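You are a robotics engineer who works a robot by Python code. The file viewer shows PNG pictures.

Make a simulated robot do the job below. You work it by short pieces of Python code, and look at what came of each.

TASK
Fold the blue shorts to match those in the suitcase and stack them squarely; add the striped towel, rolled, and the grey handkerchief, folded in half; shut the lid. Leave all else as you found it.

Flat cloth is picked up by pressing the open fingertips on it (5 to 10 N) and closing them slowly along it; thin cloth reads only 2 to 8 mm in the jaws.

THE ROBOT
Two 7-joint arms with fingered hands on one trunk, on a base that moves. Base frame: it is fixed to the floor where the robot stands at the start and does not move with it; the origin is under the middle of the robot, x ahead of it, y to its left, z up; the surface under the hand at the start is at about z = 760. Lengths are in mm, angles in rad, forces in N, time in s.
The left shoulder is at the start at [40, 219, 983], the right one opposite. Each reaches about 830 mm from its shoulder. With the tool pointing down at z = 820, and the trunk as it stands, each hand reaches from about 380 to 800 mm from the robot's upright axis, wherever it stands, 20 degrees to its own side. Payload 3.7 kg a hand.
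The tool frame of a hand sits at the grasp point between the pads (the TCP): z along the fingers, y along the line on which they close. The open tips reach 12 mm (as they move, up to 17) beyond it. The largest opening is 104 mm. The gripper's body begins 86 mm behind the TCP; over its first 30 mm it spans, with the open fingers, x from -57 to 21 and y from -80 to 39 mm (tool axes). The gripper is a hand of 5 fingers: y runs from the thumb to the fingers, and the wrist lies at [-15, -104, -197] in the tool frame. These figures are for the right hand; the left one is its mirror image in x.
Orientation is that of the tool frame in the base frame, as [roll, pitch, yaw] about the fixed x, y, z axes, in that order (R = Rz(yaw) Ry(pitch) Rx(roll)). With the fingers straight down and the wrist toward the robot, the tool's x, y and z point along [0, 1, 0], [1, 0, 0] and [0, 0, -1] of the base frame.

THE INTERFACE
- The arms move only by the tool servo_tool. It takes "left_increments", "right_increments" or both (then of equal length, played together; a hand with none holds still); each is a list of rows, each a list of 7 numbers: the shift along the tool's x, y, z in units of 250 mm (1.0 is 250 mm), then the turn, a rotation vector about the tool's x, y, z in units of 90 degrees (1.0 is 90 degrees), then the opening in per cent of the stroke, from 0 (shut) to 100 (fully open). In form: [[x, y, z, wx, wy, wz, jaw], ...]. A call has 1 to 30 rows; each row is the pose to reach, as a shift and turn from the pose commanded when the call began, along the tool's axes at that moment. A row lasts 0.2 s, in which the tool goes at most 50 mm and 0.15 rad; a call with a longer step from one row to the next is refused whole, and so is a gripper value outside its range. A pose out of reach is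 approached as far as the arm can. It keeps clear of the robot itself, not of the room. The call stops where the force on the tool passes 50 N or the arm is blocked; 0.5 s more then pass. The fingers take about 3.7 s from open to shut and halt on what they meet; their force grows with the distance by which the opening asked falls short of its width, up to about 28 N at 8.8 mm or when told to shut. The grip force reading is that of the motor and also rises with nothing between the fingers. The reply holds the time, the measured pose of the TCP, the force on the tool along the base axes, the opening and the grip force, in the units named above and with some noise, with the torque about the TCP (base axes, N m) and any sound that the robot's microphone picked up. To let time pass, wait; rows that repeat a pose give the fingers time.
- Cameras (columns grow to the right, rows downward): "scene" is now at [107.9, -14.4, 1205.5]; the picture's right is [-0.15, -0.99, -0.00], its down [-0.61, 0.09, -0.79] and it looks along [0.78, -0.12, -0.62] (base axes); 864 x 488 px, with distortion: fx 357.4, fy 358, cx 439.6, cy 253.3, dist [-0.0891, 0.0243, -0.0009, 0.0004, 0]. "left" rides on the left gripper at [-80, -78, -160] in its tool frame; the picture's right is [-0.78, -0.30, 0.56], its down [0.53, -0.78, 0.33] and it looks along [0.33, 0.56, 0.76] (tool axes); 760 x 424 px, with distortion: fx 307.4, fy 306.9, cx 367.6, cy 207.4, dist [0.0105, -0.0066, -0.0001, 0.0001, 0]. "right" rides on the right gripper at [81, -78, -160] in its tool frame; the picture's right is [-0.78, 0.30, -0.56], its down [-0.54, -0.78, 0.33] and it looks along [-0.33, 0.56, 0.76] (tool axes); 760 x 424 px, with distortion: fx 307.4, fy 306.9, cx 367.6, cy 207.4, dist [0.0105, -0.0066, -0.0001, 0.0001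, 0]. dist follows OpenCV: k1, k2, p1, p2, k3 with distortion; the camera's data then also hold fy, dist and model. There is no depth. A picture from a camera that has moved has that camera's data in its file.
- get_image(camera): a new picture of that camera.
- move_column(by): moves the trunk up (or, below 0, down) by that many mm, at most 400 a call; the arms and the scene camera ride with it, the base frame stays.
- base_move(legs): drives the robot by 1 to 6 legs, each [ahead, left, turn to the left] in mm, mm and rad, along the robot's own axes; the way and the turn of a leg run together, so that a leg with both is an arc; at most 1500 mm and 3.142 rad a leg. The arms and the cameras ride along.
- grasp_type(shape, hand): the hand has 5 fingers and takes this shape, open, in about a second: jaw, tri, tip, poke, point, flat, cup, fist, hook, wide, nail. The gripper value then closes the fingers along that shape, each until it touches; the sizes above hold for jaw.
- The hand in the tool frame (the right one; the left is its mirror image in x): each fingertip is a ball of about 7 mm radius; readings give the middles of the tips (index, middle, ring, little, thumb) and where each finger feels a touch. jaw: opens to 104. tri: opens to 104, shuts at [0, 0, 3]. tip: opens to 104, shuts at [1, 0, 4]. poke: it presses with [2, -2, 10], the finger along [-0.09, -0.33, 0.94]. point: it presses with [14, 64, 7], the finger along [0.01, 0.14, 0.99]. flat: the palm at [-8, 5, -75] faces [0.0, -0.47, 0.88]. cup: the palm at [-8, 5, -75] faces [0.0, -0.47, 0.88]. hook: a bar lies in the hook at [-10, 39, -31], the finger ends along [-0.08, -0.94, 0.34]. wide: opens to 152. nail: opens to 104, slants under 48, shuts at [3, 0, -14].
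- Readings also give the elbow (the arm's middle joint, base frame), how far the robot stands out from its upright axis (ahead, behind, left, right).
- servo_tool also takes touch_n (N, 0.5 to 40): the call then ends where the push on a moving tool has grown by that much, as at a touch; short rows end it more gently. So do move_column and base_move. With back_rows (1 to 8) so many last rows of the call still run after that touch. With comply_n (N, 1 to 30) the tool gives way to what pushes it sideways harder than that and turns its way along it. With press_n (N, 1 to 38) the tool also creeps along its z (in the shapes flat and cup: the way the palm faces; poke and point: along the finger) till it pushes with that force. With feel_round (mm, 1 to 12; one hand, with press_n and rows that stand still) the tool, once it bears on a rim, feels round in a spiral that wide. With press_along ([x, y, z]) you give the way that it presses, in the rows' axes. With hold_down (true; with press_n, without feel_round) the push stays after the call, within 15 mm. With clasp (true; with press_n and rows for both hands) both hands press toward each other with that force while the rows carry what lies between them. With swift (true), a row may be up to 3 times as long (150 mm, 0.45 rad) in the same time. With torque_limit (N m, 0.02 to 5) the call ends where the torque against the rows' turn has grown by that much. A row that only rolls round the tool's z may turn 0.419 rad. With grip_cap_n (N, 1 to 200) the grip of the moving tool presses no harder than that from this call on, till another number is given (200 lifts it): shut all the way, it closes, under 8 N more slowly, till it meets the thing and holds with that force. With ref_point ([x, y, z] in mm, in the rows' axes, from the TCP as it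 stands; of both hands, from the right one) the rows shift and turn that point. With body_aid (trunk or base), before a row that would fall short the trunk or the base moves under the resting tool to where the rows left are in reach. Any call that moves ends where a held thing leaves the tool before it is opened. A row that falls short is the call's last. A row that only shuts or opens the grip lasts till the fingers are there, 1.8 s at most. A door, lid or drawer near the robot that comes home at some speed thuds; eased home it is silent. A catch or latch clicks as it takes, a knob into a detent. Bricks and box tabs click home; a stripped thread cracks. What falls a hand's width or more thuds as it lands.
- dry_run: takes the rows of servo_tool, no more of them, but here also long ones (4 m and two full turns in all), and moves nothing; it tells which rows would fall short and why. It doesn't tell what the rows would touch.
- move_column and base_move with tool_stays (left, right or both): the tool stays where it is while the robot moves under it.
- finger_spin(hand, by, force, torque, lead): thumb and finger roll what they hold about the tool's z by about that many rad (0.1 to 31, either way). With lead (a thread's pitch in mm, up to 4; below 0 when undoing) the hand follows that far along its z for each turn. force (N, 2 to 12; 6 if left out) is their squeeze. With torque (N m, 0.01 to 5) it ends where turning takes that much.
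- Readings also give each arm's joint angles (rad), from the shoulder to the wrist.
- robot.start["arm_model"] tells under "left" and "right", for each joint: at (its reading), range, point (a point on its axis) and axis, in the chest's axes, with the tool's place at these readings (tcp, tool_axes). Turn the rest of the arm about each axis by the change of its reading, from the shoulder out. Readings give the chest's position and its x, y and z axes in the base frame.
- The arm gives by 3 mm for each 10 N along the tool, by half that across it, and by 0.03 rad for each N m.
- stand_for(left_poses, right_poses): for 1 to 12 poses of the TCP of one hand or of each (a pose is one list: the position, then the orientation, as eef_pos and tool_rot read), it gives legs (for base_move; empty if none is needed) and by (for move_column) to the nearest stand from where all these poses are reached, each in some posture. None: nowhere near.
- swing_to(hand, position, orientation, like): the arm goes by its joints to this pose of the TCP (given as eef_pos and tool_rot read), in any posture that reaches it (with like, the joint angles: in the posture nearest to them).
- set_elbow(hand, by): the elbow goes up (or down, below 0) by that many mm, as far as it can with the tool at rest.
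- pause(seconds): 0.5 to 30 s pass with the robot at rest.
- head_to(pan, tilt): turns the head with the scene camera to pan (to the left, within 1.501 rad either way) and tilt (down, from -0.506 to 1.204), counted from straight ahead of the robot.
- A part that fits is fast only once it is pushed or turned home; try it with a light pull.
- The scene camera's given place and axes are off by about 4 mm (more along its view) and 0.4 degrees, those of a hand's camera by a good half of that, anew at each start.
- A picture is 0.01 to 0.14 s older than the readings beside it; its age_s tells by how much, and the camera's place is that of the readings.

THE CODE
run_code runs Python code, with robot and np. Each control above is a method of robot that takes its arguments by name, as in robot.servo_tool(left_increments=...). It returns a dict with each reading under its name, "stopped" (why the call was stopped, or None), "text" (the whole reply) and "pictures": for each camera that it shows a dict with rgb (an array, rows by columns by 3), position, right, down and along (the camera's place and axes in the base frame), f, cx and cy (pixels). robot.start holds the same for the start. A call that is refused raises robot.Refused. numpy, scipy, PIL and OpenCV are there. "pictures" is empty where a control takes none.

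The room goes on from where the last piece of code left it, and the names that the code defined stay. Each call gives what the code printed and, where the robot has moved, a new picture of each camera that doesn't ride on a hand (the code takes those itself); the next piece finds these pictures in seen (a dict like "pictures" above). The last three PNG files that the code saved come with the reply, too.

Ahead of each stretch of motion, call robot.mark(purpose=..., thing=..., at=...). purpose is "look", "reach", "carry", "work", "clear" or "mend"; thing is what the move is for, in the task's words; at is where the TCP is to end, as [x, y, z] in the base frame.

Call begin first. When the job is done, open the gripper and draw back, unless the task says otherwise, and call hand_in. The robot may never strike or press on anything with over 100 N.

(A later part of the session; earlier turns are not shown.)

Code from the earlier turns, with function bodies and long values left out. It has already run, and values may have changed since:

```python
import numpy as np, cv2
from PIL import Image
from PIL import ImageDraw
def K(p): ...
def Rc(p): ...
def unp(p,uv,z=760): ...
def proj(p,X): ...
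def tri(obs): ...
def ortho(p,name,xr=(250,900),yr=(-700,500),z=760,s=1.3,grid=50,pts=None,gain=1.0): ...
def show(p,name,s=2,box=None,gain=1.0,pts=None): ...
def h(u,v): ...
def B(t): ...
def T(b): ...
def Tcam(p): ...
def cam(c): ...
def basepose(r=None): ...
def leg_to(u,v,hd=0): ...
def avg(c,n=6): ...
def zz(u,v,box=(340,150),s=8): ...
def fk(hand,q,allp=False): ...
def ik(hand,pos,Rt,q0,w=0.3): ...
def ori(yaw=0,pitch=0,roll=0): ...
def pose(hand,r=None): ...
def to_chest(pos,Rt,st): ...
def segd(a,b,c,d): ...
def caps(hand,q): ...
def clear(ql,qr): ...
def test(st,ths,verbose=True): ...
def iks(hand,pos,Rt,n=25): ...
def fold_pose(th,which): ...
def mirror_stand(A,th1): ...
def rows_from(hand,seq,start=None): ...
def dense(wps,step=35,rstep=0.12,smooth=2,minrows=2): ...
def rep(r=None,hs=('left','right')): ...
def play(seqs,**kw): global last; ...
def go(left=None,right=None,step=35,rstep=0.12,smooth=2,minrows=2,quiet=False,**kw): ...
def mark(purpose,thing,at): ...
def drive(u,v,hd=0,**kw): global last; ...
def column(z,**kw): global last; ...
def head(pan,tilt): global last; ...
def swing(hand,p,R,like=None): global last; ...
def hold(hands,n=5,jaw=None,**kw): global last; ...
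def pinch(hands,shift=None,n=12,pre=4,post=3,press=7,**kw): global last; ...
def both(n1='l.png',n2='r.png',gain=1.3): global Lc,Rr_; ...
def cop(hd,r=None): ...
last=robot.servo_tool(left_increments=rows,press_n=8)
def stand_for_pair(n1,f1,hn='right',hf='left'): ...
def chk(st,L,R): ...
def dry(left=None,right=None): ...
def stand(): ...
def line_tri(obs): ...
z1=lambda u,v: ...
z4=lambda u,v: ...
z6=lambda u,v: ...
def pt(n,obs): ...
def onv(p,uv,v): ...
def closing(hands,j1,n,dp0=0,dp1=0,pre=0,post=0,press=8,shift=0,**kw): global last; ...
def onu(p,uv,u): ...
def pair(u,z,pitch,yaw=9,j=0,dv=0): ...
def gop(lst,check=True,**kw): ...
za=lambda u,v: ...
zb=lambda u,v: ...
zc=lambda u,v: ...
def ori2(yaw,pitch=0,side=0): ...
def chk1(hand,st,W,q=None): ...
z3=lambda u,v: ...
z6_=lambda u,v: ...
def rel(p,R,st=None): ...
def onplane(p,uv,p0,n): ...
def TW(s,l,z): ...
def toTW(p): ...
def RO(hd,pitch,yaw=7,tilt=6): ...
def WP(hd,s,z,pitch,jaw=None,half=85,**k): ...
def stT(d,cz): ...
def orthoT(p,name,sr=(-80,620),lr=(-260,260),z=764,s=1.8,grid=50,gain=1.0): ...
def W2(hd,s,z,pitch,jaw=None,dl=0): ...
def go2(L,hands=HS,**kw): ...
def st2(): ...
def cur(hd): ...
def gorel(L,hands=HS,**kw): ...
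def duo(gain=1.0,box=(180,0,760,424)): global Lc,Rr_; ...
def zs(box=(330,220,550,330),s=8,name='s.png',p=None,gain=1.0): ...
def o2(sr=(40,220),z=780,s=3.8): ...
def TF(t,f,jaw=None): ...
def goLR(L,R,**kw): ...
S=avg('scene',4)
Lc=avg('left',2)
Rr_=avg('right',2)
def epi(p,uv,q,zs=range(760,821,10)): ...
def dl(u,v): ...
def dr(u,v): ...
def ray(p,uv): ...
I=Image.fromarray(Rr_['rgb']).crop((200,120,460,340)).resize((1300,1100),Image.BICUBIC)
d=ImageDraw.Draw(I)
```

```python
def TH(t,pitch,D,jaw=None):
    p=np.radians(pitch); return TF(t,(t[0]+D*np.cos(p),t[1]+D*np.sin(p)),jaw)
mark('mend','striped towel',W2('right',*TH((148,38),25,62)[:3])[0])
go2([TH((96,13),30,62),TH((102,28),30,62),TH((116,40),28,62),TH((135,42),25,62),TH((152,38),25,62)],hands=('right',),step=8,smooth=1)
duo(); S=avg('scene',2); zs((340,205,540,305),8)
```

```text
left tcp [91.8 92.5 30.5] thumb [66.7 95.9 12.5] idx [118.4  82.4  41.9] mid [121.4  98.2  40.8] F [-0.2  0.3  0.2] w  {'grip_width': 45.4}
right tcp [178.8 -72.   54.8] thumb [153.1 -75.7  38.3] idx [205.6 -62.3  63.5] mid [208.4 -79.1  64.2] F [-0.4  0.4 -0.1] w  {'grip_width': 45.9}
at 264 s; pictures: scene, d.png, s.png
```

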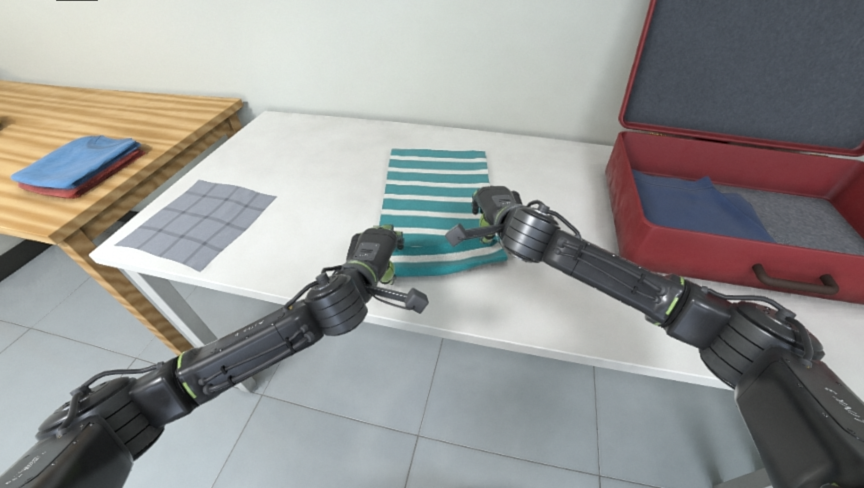

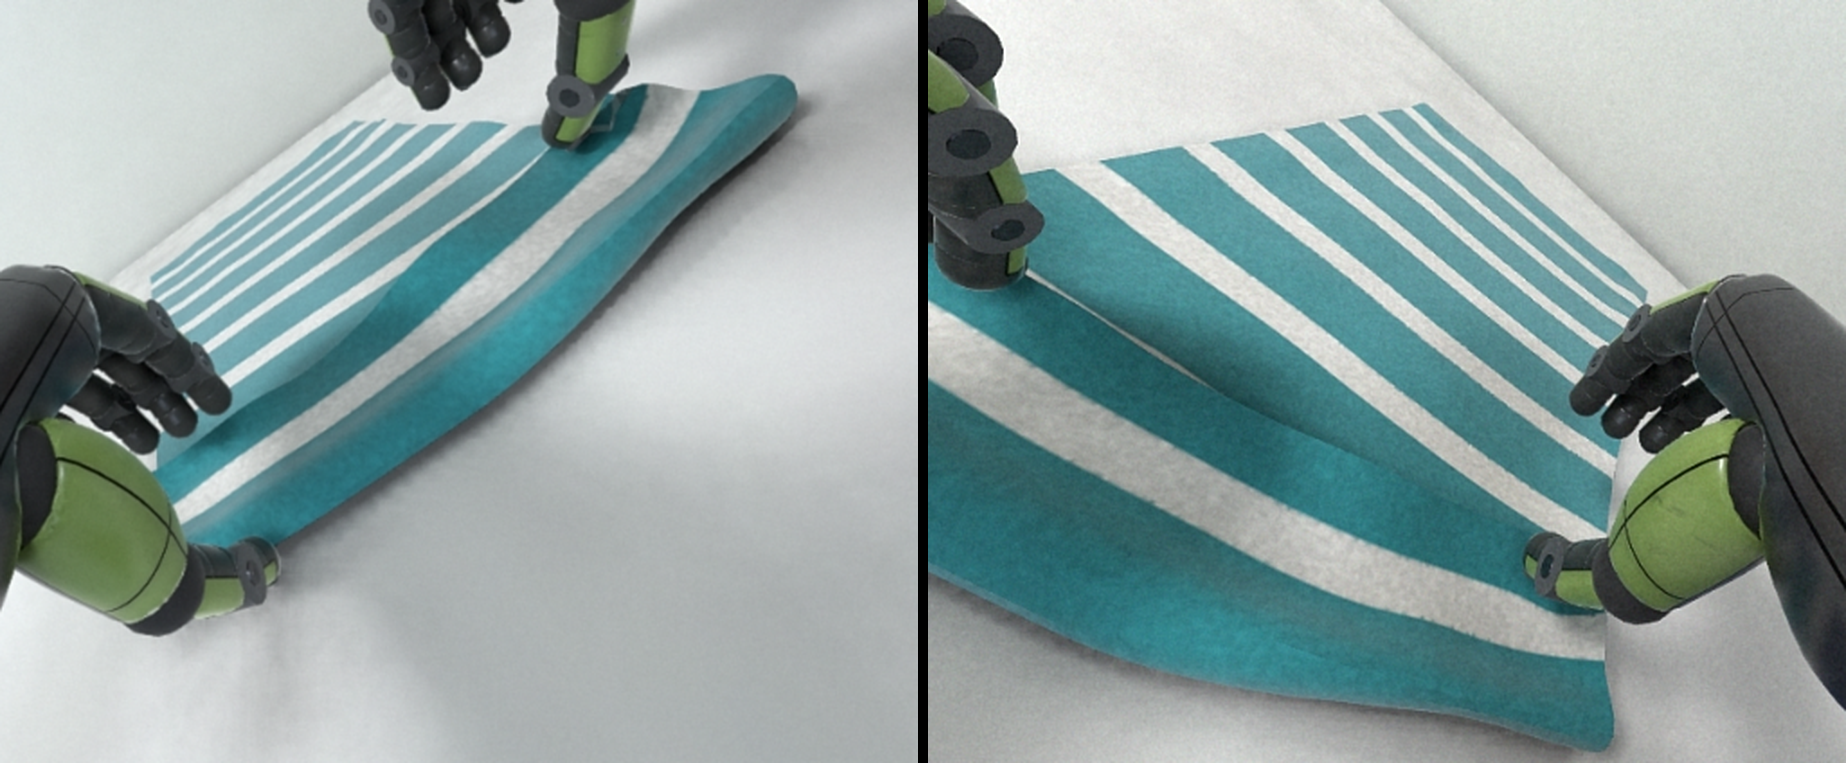

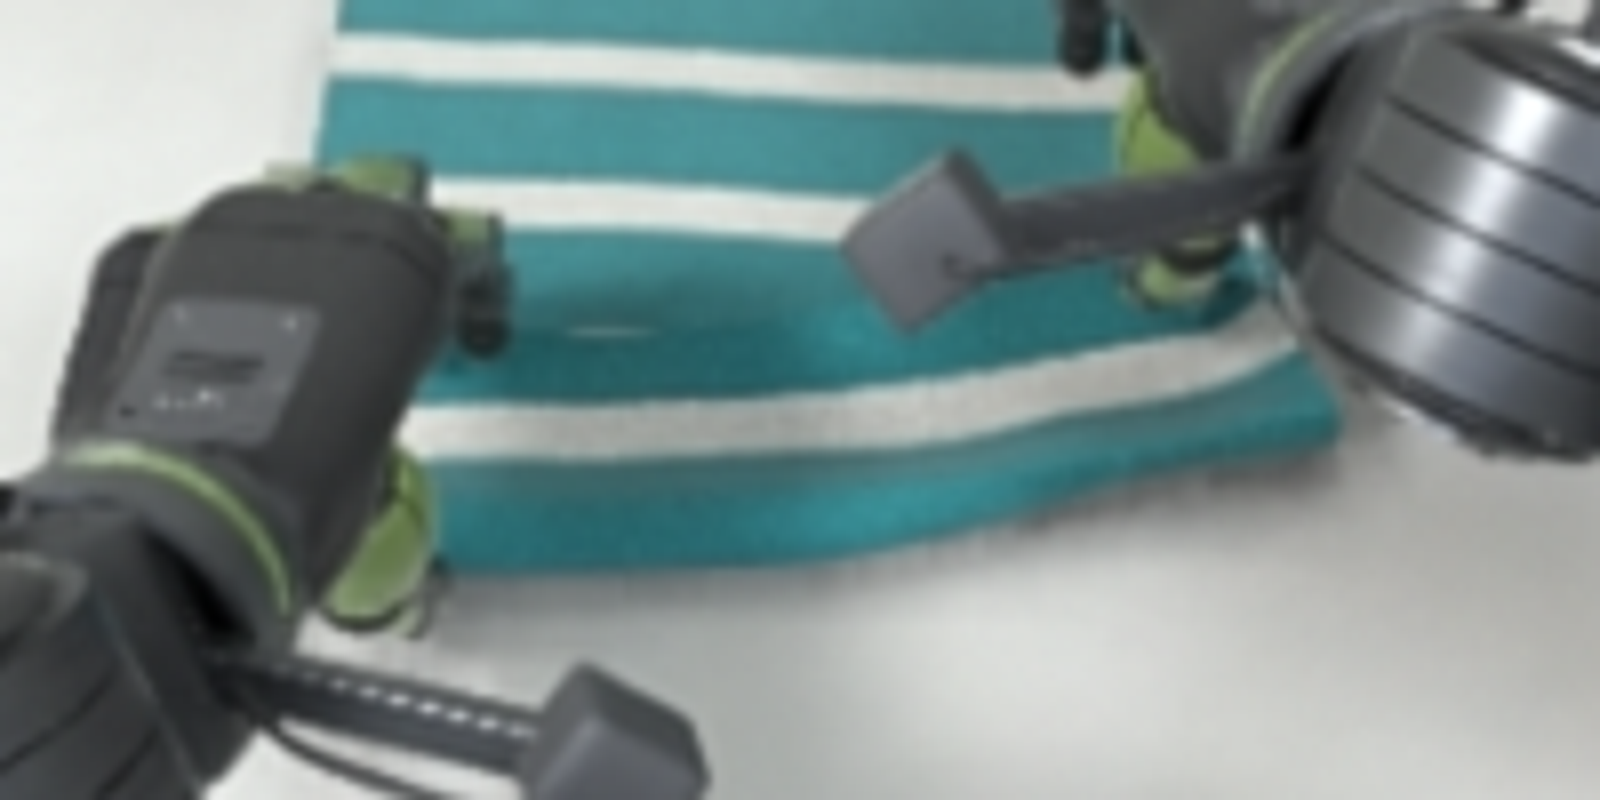

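```python
def o3(sr=(40,220),z=772,s=3.2,ps=None):
    ps=ps or (Lc,Rr_,S)
    ims=[orthoT(p,None,sr,(-170,190),z,s,20) for p in ps]
    I=Image.new('RGB',(ims[0].width,ims[0].height*len(ims)))
    for i,a in enumerate(ims): I.paste(a,(0,i*a.height))
    I.save('o.png'); print('cams',[toTW(p['position']).round() for p in ps])
o3((60,220),775)
```

```text
cams [array([-65.,  39., 889.]), array([ 22., -19., 928.]), array([-364.,    3., 1288.])]
at 264 s; pictures: o.png
```

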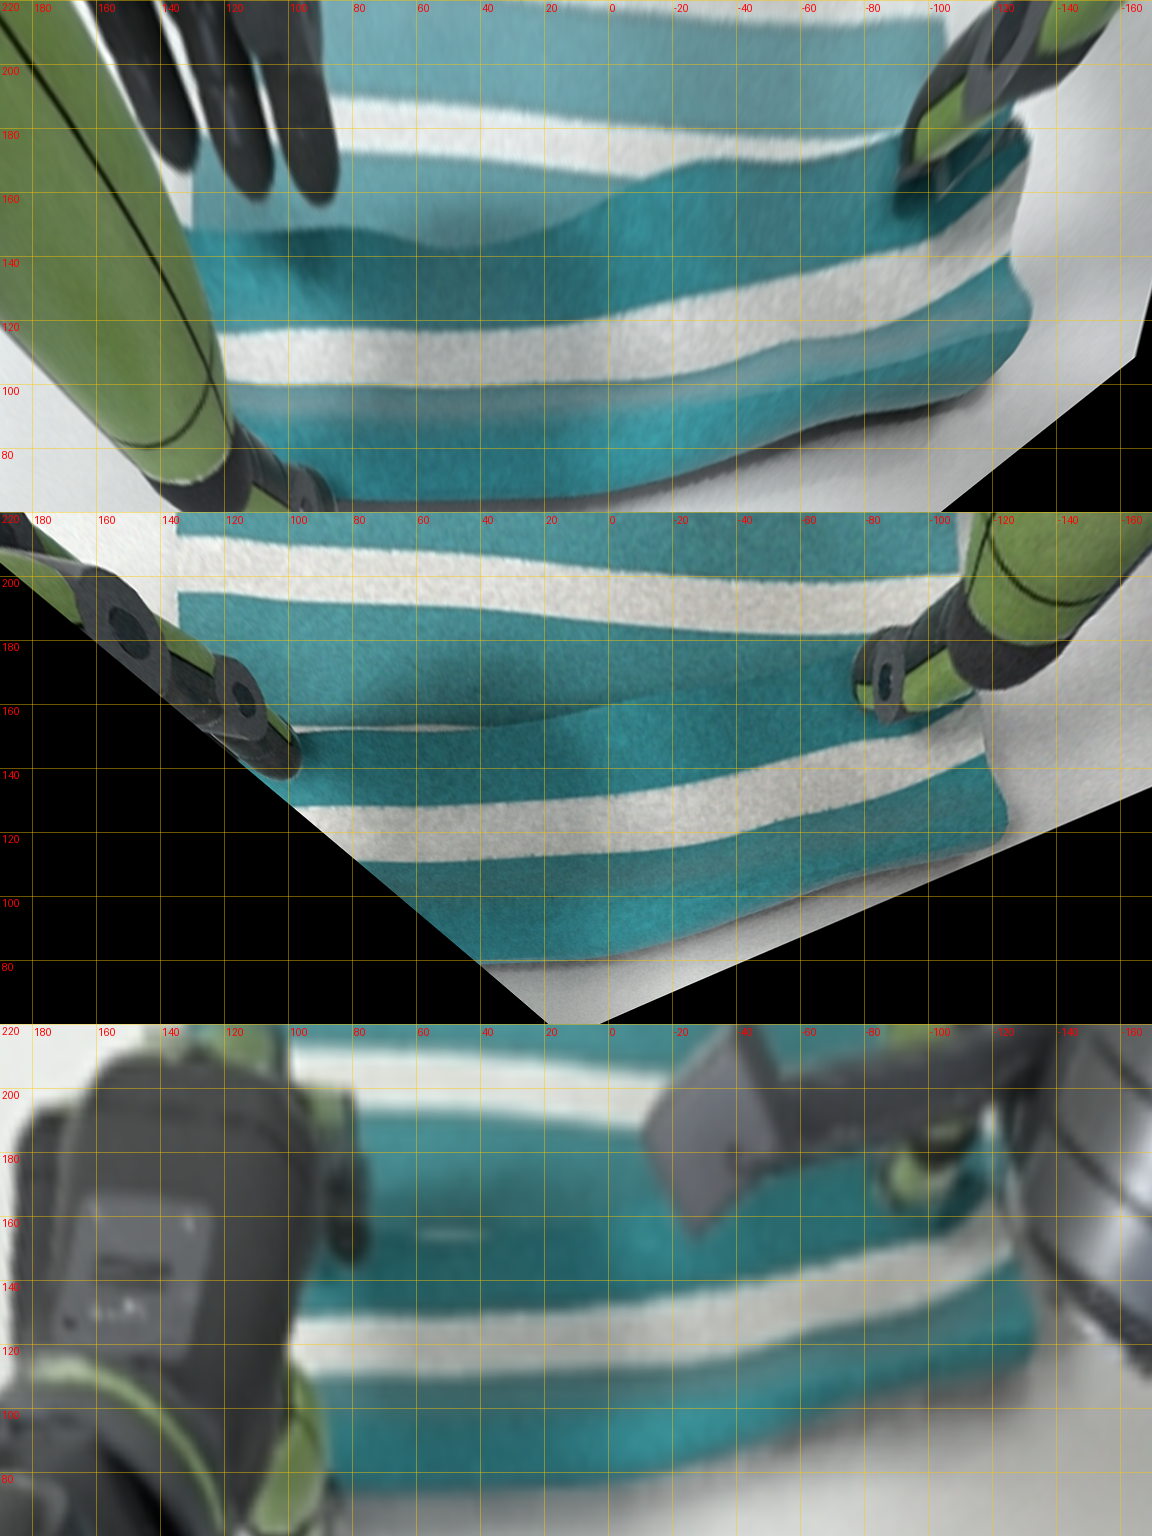

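```python
mark('reach','striped towel',W2('right',126,22,20)[0])
go2([TH((140,48),28,62),TH((108,44),30,60),TH((100,30),30,59),TF((101,12),(150,42))],hands=('right',),step=12,smooth=1)
goLR([TF((74,12),(113,24)),TF((84,17),(106,22)),TF((91,20),(105,24),0),TF((91,20),(105,24),0)],
     [TF((107,12),(141,25)),TF((114,16),(134,22)),TF((120,19),(133,23.5),0),TF((120,19),(133,23.5),0)],step=2.6,rstep=0.06,smooth=1,grip_cap_n=12)
print(last['left_finger_force'],last['right_finger_force'])
duo()
```

```text
left tcp [91.8 92.4 30.4] thumb [66.8 95.8 12.4] idx [118.4  82.3  41.8] mid [121.4  98.1  40.7] F [-0.1  0.2  0.1] w  {'grip_width': 45.4}
right tcp [123.3 -71.9  29.7] thumb [100.2 -75.5  11.4] idx [147.9 -61.9  41.5] mid [150.6 -78.7  41.5] F [0.  0.  0.5] w  {'grip_width': 42.4, 'touch': [None, None, None, None, [4.3, -32.6, 12.0]]}
left tcp [97.2 92.  25.1] thumb [88.1 92.5 18. ] idx [102.3  85.2  21.7] mid [106.9 101.4  21.2] F [-0.3 -0.1  0. ] w  {'grip_width': 0.0}
right tcp [125.9 -72.1  24.3] thumb [120.9 -70.9  22.7] idx [138.6 -65.   25.4] mid [138.9 -80.7  24.8] F [-0.3  0.5  1. ] w  {'grip_width': 12.7}
0.1 12.2
at 268 s; pictures: scene, d.png
```

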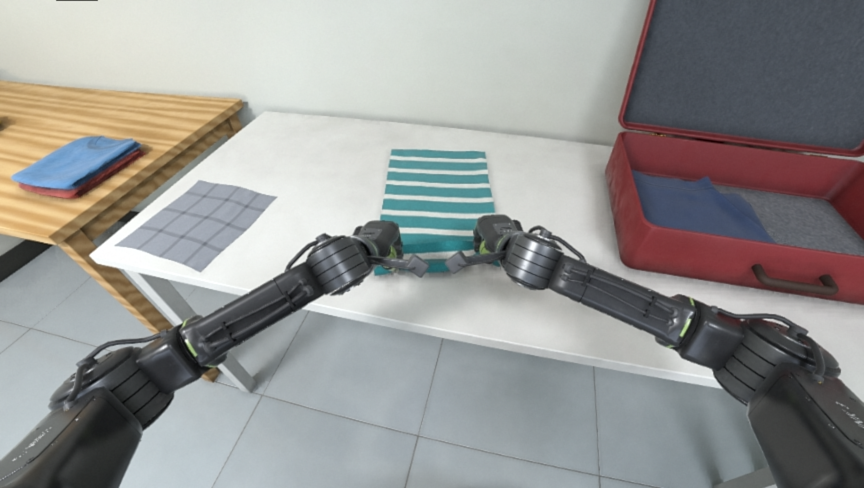

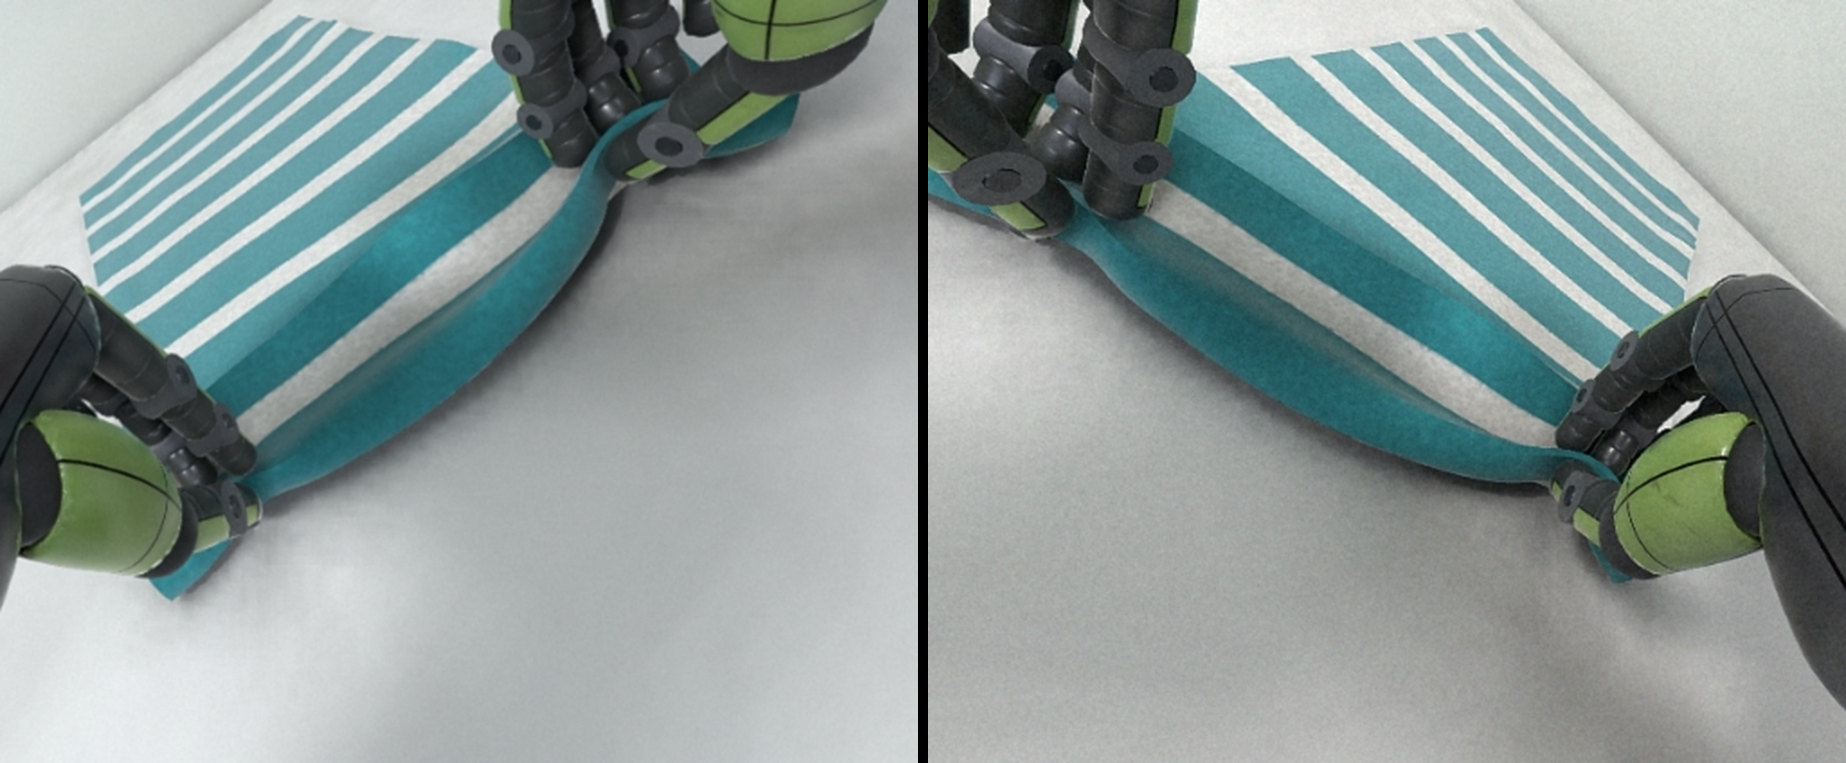

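```python
mark('mend','striped towel',W2('left',92,22,20)[0])
goLR([TF((82,20),(112,32)),TF((70,20),(118,38)),TF((65,11.5),(120,32))],
     [(115,27,18,0,1),(100,28,18,0,2),(88,28,18,0,2)],step=4,rstep=0.06,smooth=1)
duo(); S=cam('scene')
o3((40,200),772,ps=(Lc,Rr_))
```

```text
left tcp [90.8 92.6 25.4] thumb [65.  95.7 11.9] idx [118.3  82.6  32.8] mid [119.8 100.1  31.1] F [-0.1  0.4  0.6] w  {'grip_width': 42.9}
right tcp [ 88.2 -74.   27.8] thumb [ 83.1 -72.7  26.3] idx [ 99.6 -65.5  29.2] mid [101.2 -82.6  28.1] F [-0.1  0.2  0.6] w  {'grip_width': 11.1}
cams [array([-49.,  38., 906.]), array([-53., -21., 919.])]
at 271 s; pictures: scene, d.png, o.png
```

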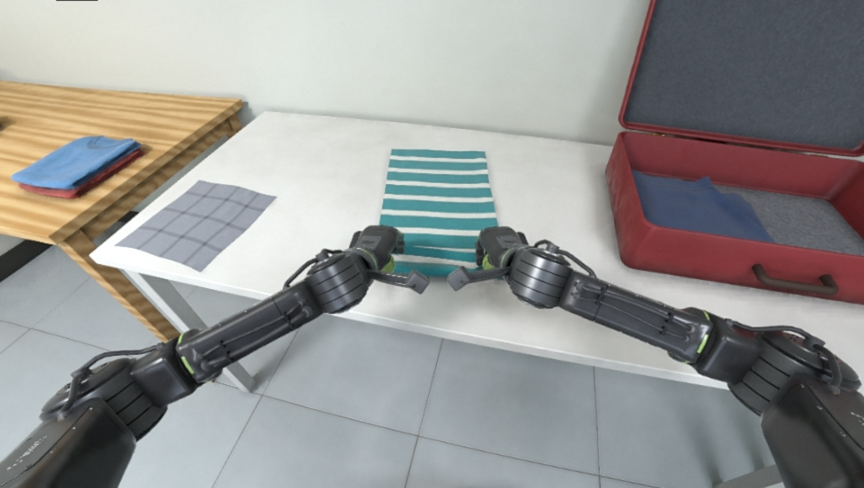

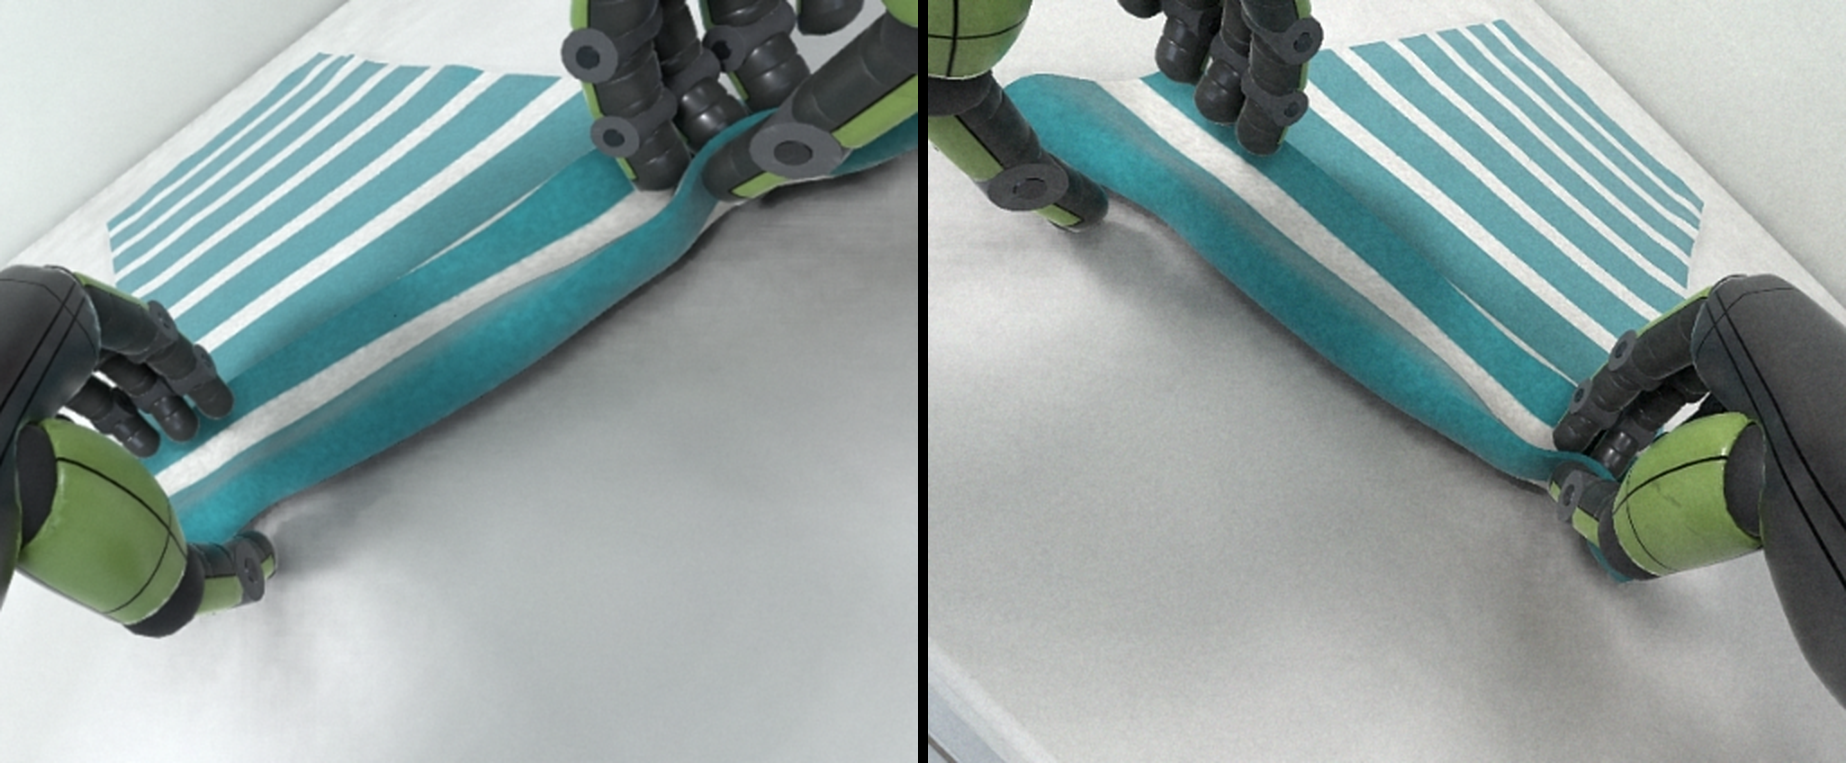

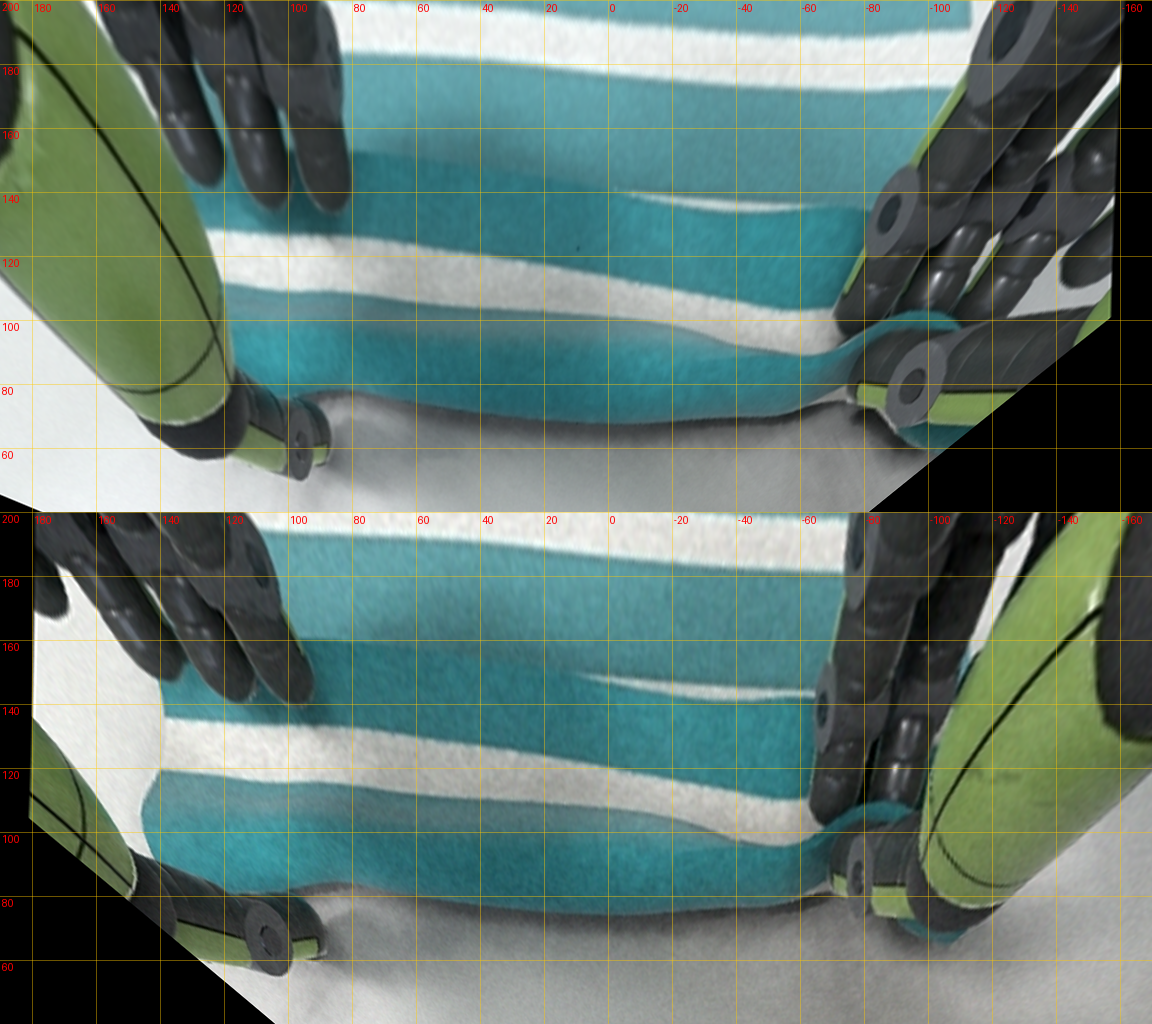

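```python
mark('reach','striped towel',W2('left',101,19,10)[0])
go2([TF((70,11),(122,21)),TF((74,11),(121,16)),TF((87,12.5),(114,16)),TF((94,15),(108,17.5),0),TF((94,15),(108,17.5),0)],hands=('left',),step=2.6,rstep=0.06,smooth=1)
print(last['left_finger_force'],last['right_finger_force'])
duo()
```

```text
left tcp [100.5  90.9  20.4] thumb [88.7 92.4 14.6] idx [106.5  83.7  16.4] mid [110.5 100.5  16.1] F [ 0.4 -0.4  1. ] w  {'grip_width': 2.2}
right tcp [ 88.  -73.9  27.8] thumb [ 82.9 -72.7  26.3] idx [ 99.4 -65.5  29.2] mid [101.  -82.5  28.1] F [-0.1  0.8  0.3] w  {'grip_width': 11.1}
0.1 11.3
at 274 s; pictures: scene, d.png
```

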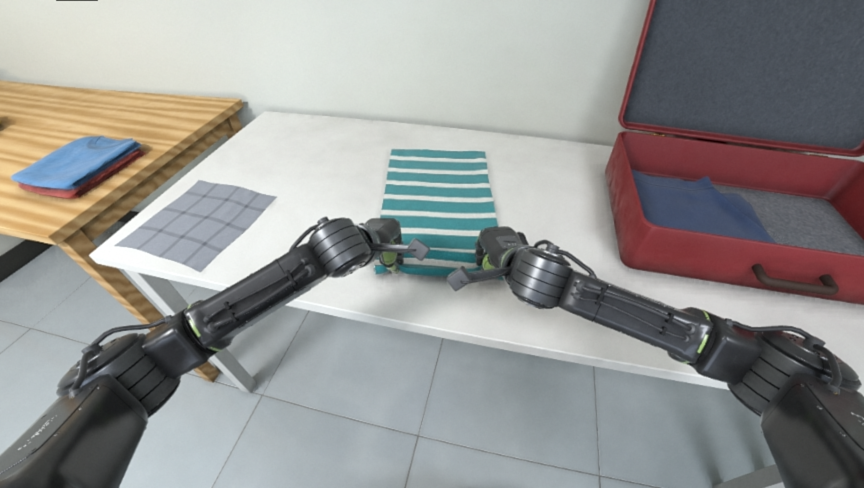

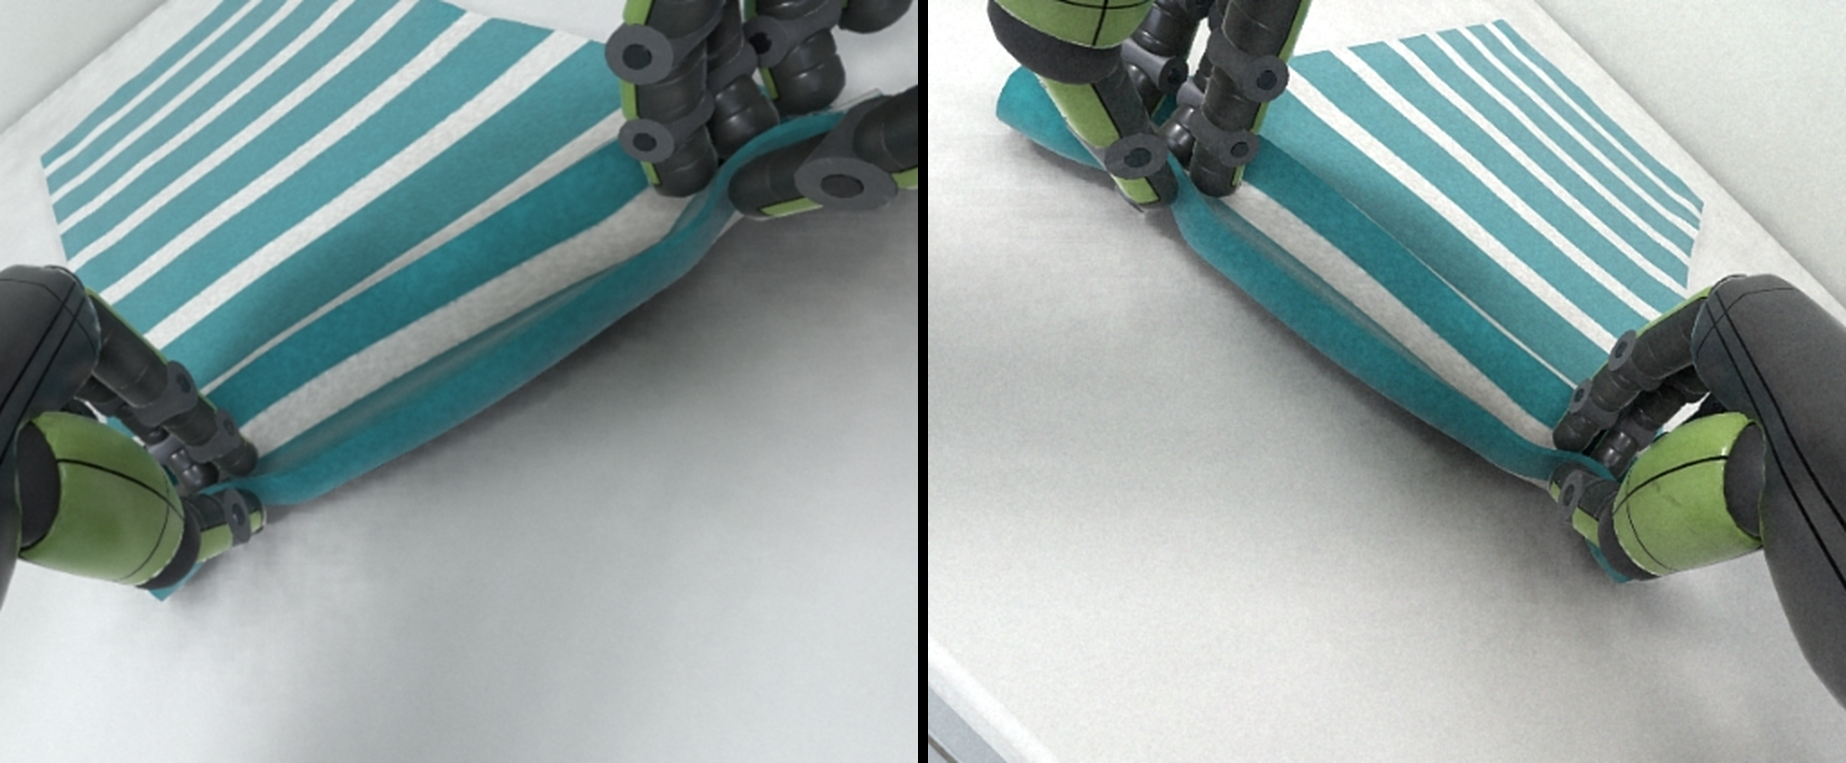

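```python
r=robot.get_image(camera='left'); print({k:v for k,v in r.items() if k in('left_grip_width','left_finger_force')})
hold(('left',),3,jaw=0,grip_cap_n=200); st2()
mark('work','striped towel',W2('right',160,33,-28)[0])
if last['left_finger_force']>5:
    goLR([(102,32,8,0,2),(108,52,0,0,3)],[(94,36,12,0,2),(106,52,0,0,3)],step=10,rstep=0.08,smooth=1)
print(last['left_finger_force'],last['right_finger_force'])
duo(); S=avg('scene',2); zs((340,205,540,305),8)
```

```text
{}
left p [448.17 -26.84 777.9 ] z [ 19.  -6. -98.] y [98. 10. 18.] F [ 0.37 -1.35  2.8 ] w 0.0 gf 28.1 elb [ 86. 179. 908.] q [ 0.88  0.56 -1.05  1.75  0.42 -1.17  0.96]
left_mean force: [-0.11, -0.68, 2.75]
right_mean force: [0.1, 0.78, 0.37]
left joints allow a turn about the tool's z of: [2.618, -1.396]
left tcp [100.2  90.7  20.9] thumb [90.6 91.3 15.3] idx [103.6  84.2  16.8] mid [105.7 104.   15.3] F [ 0.4 -1.4  2.8] w  {'grip_width': 0.0}
right tcp [ 87.9 -73.9  27.9] thumb [ 82.8 -72.7  26.4] idx [ 99.3 -65.5  29.3] mid [100.9 -82.5  28.2] F [-0.2  0.8  0.3] w  {'grip_width': 11.1}
left tcp [108.6  96.   50.8] thumb [96.8 97.2 46.4] idx [111.3  89.5  46.2] mid [113.2 109.3  44.4] F [ 0.5 -1.6  0.5] w  {'grip_width': 0.0}
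right tcp [105.8 -74.8  52.3] thumb [100.5 -74.1  51.5] idx [117.1 -67.   48. ] mid [117.3 -84.   48.1] F [-0.5  2.  -0.3] w  {'grip_width': 9.5}
28.5 11.9
at 276 s; pictures: scene, d.png, s.png
```

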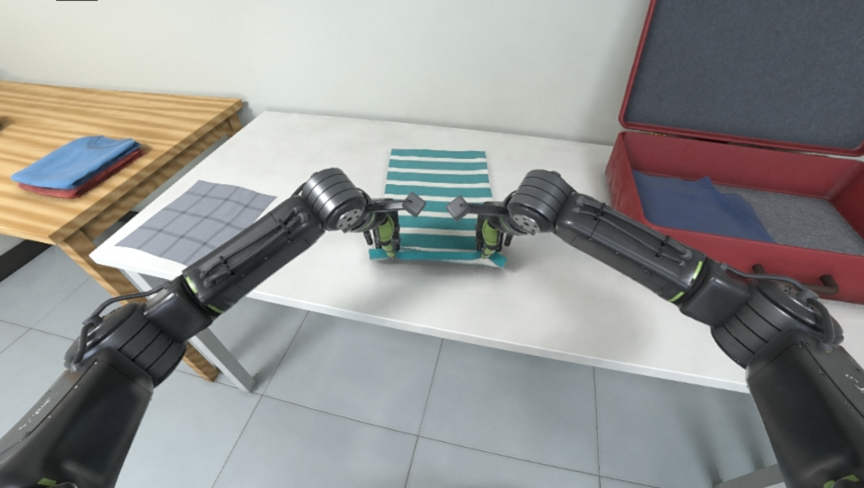

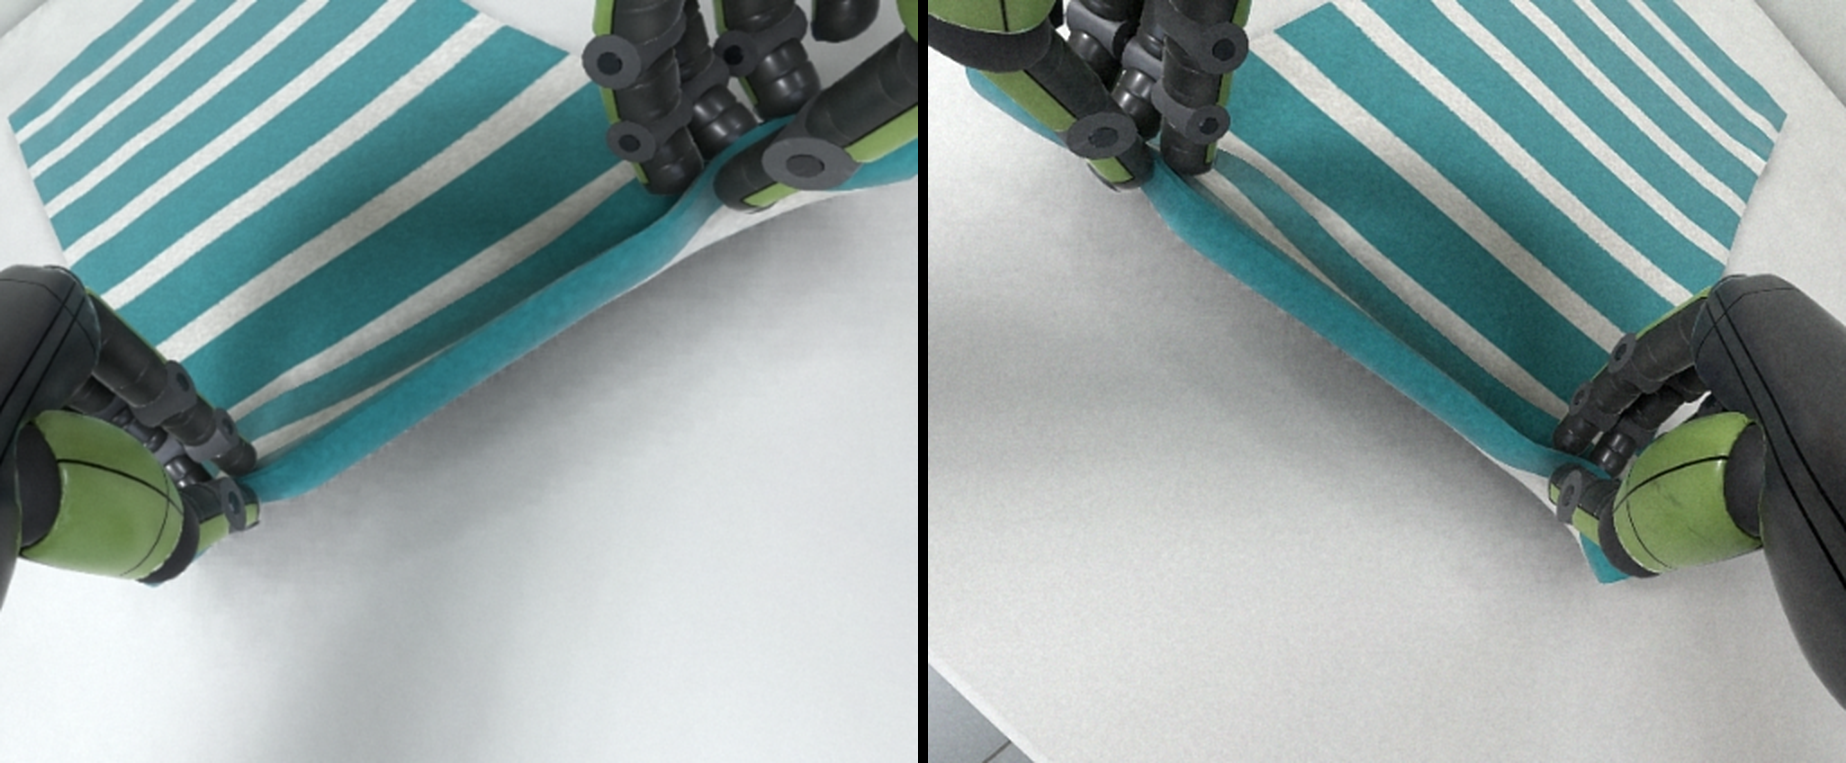

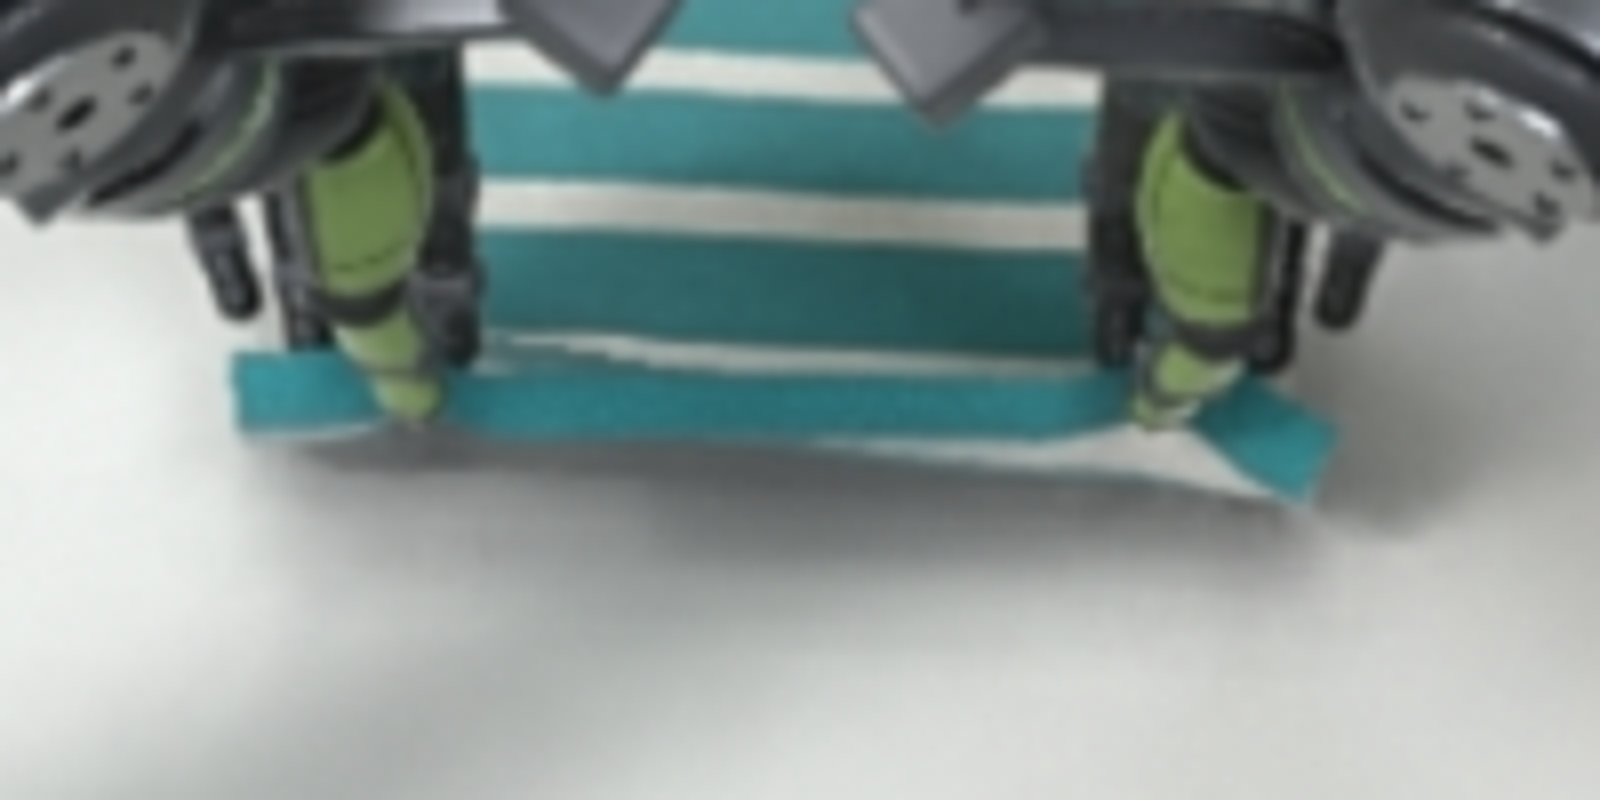

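```python
goLR([(132,62,-14,0,2),(156,55,-26,0,2),(171,43,-30,0,2),(175,35,-30,0,2)],
     [(127,62,-14,0,2),(150,55,-26,0,2),(164,43,-30,0,2),(168,36,-30,0,2)],step=12,rstep=0.08,smooth=1)
duo(); S=avg('scene',2); zs((340,195,540,295),8); o3((80,240),775,ps=(Lc,Rr_))
```

```text
left tcp [171.6  93.3  42.6] thumb [159.2  94.5  44.6] idx [172.6  86.8  38.5] mid [172.5 105.7  35.6] F [ 0.5 -0.7  0.4] w  {'grip_width': 0.0}
right tcp [165.1 -74.6  39. ] thumb [158.1 -74.4  40.2] idx [171.9 -67.2  32.8] mid [171.4 -83.9  31.3] F [-0.   0.6 -0.4] w  {'grip_width': 6.5}
cams [array([178.,  39., 987.]), array([165., -22., 986.])]
at 279 s; pictures: scene, d.png, s.png, o.png
```

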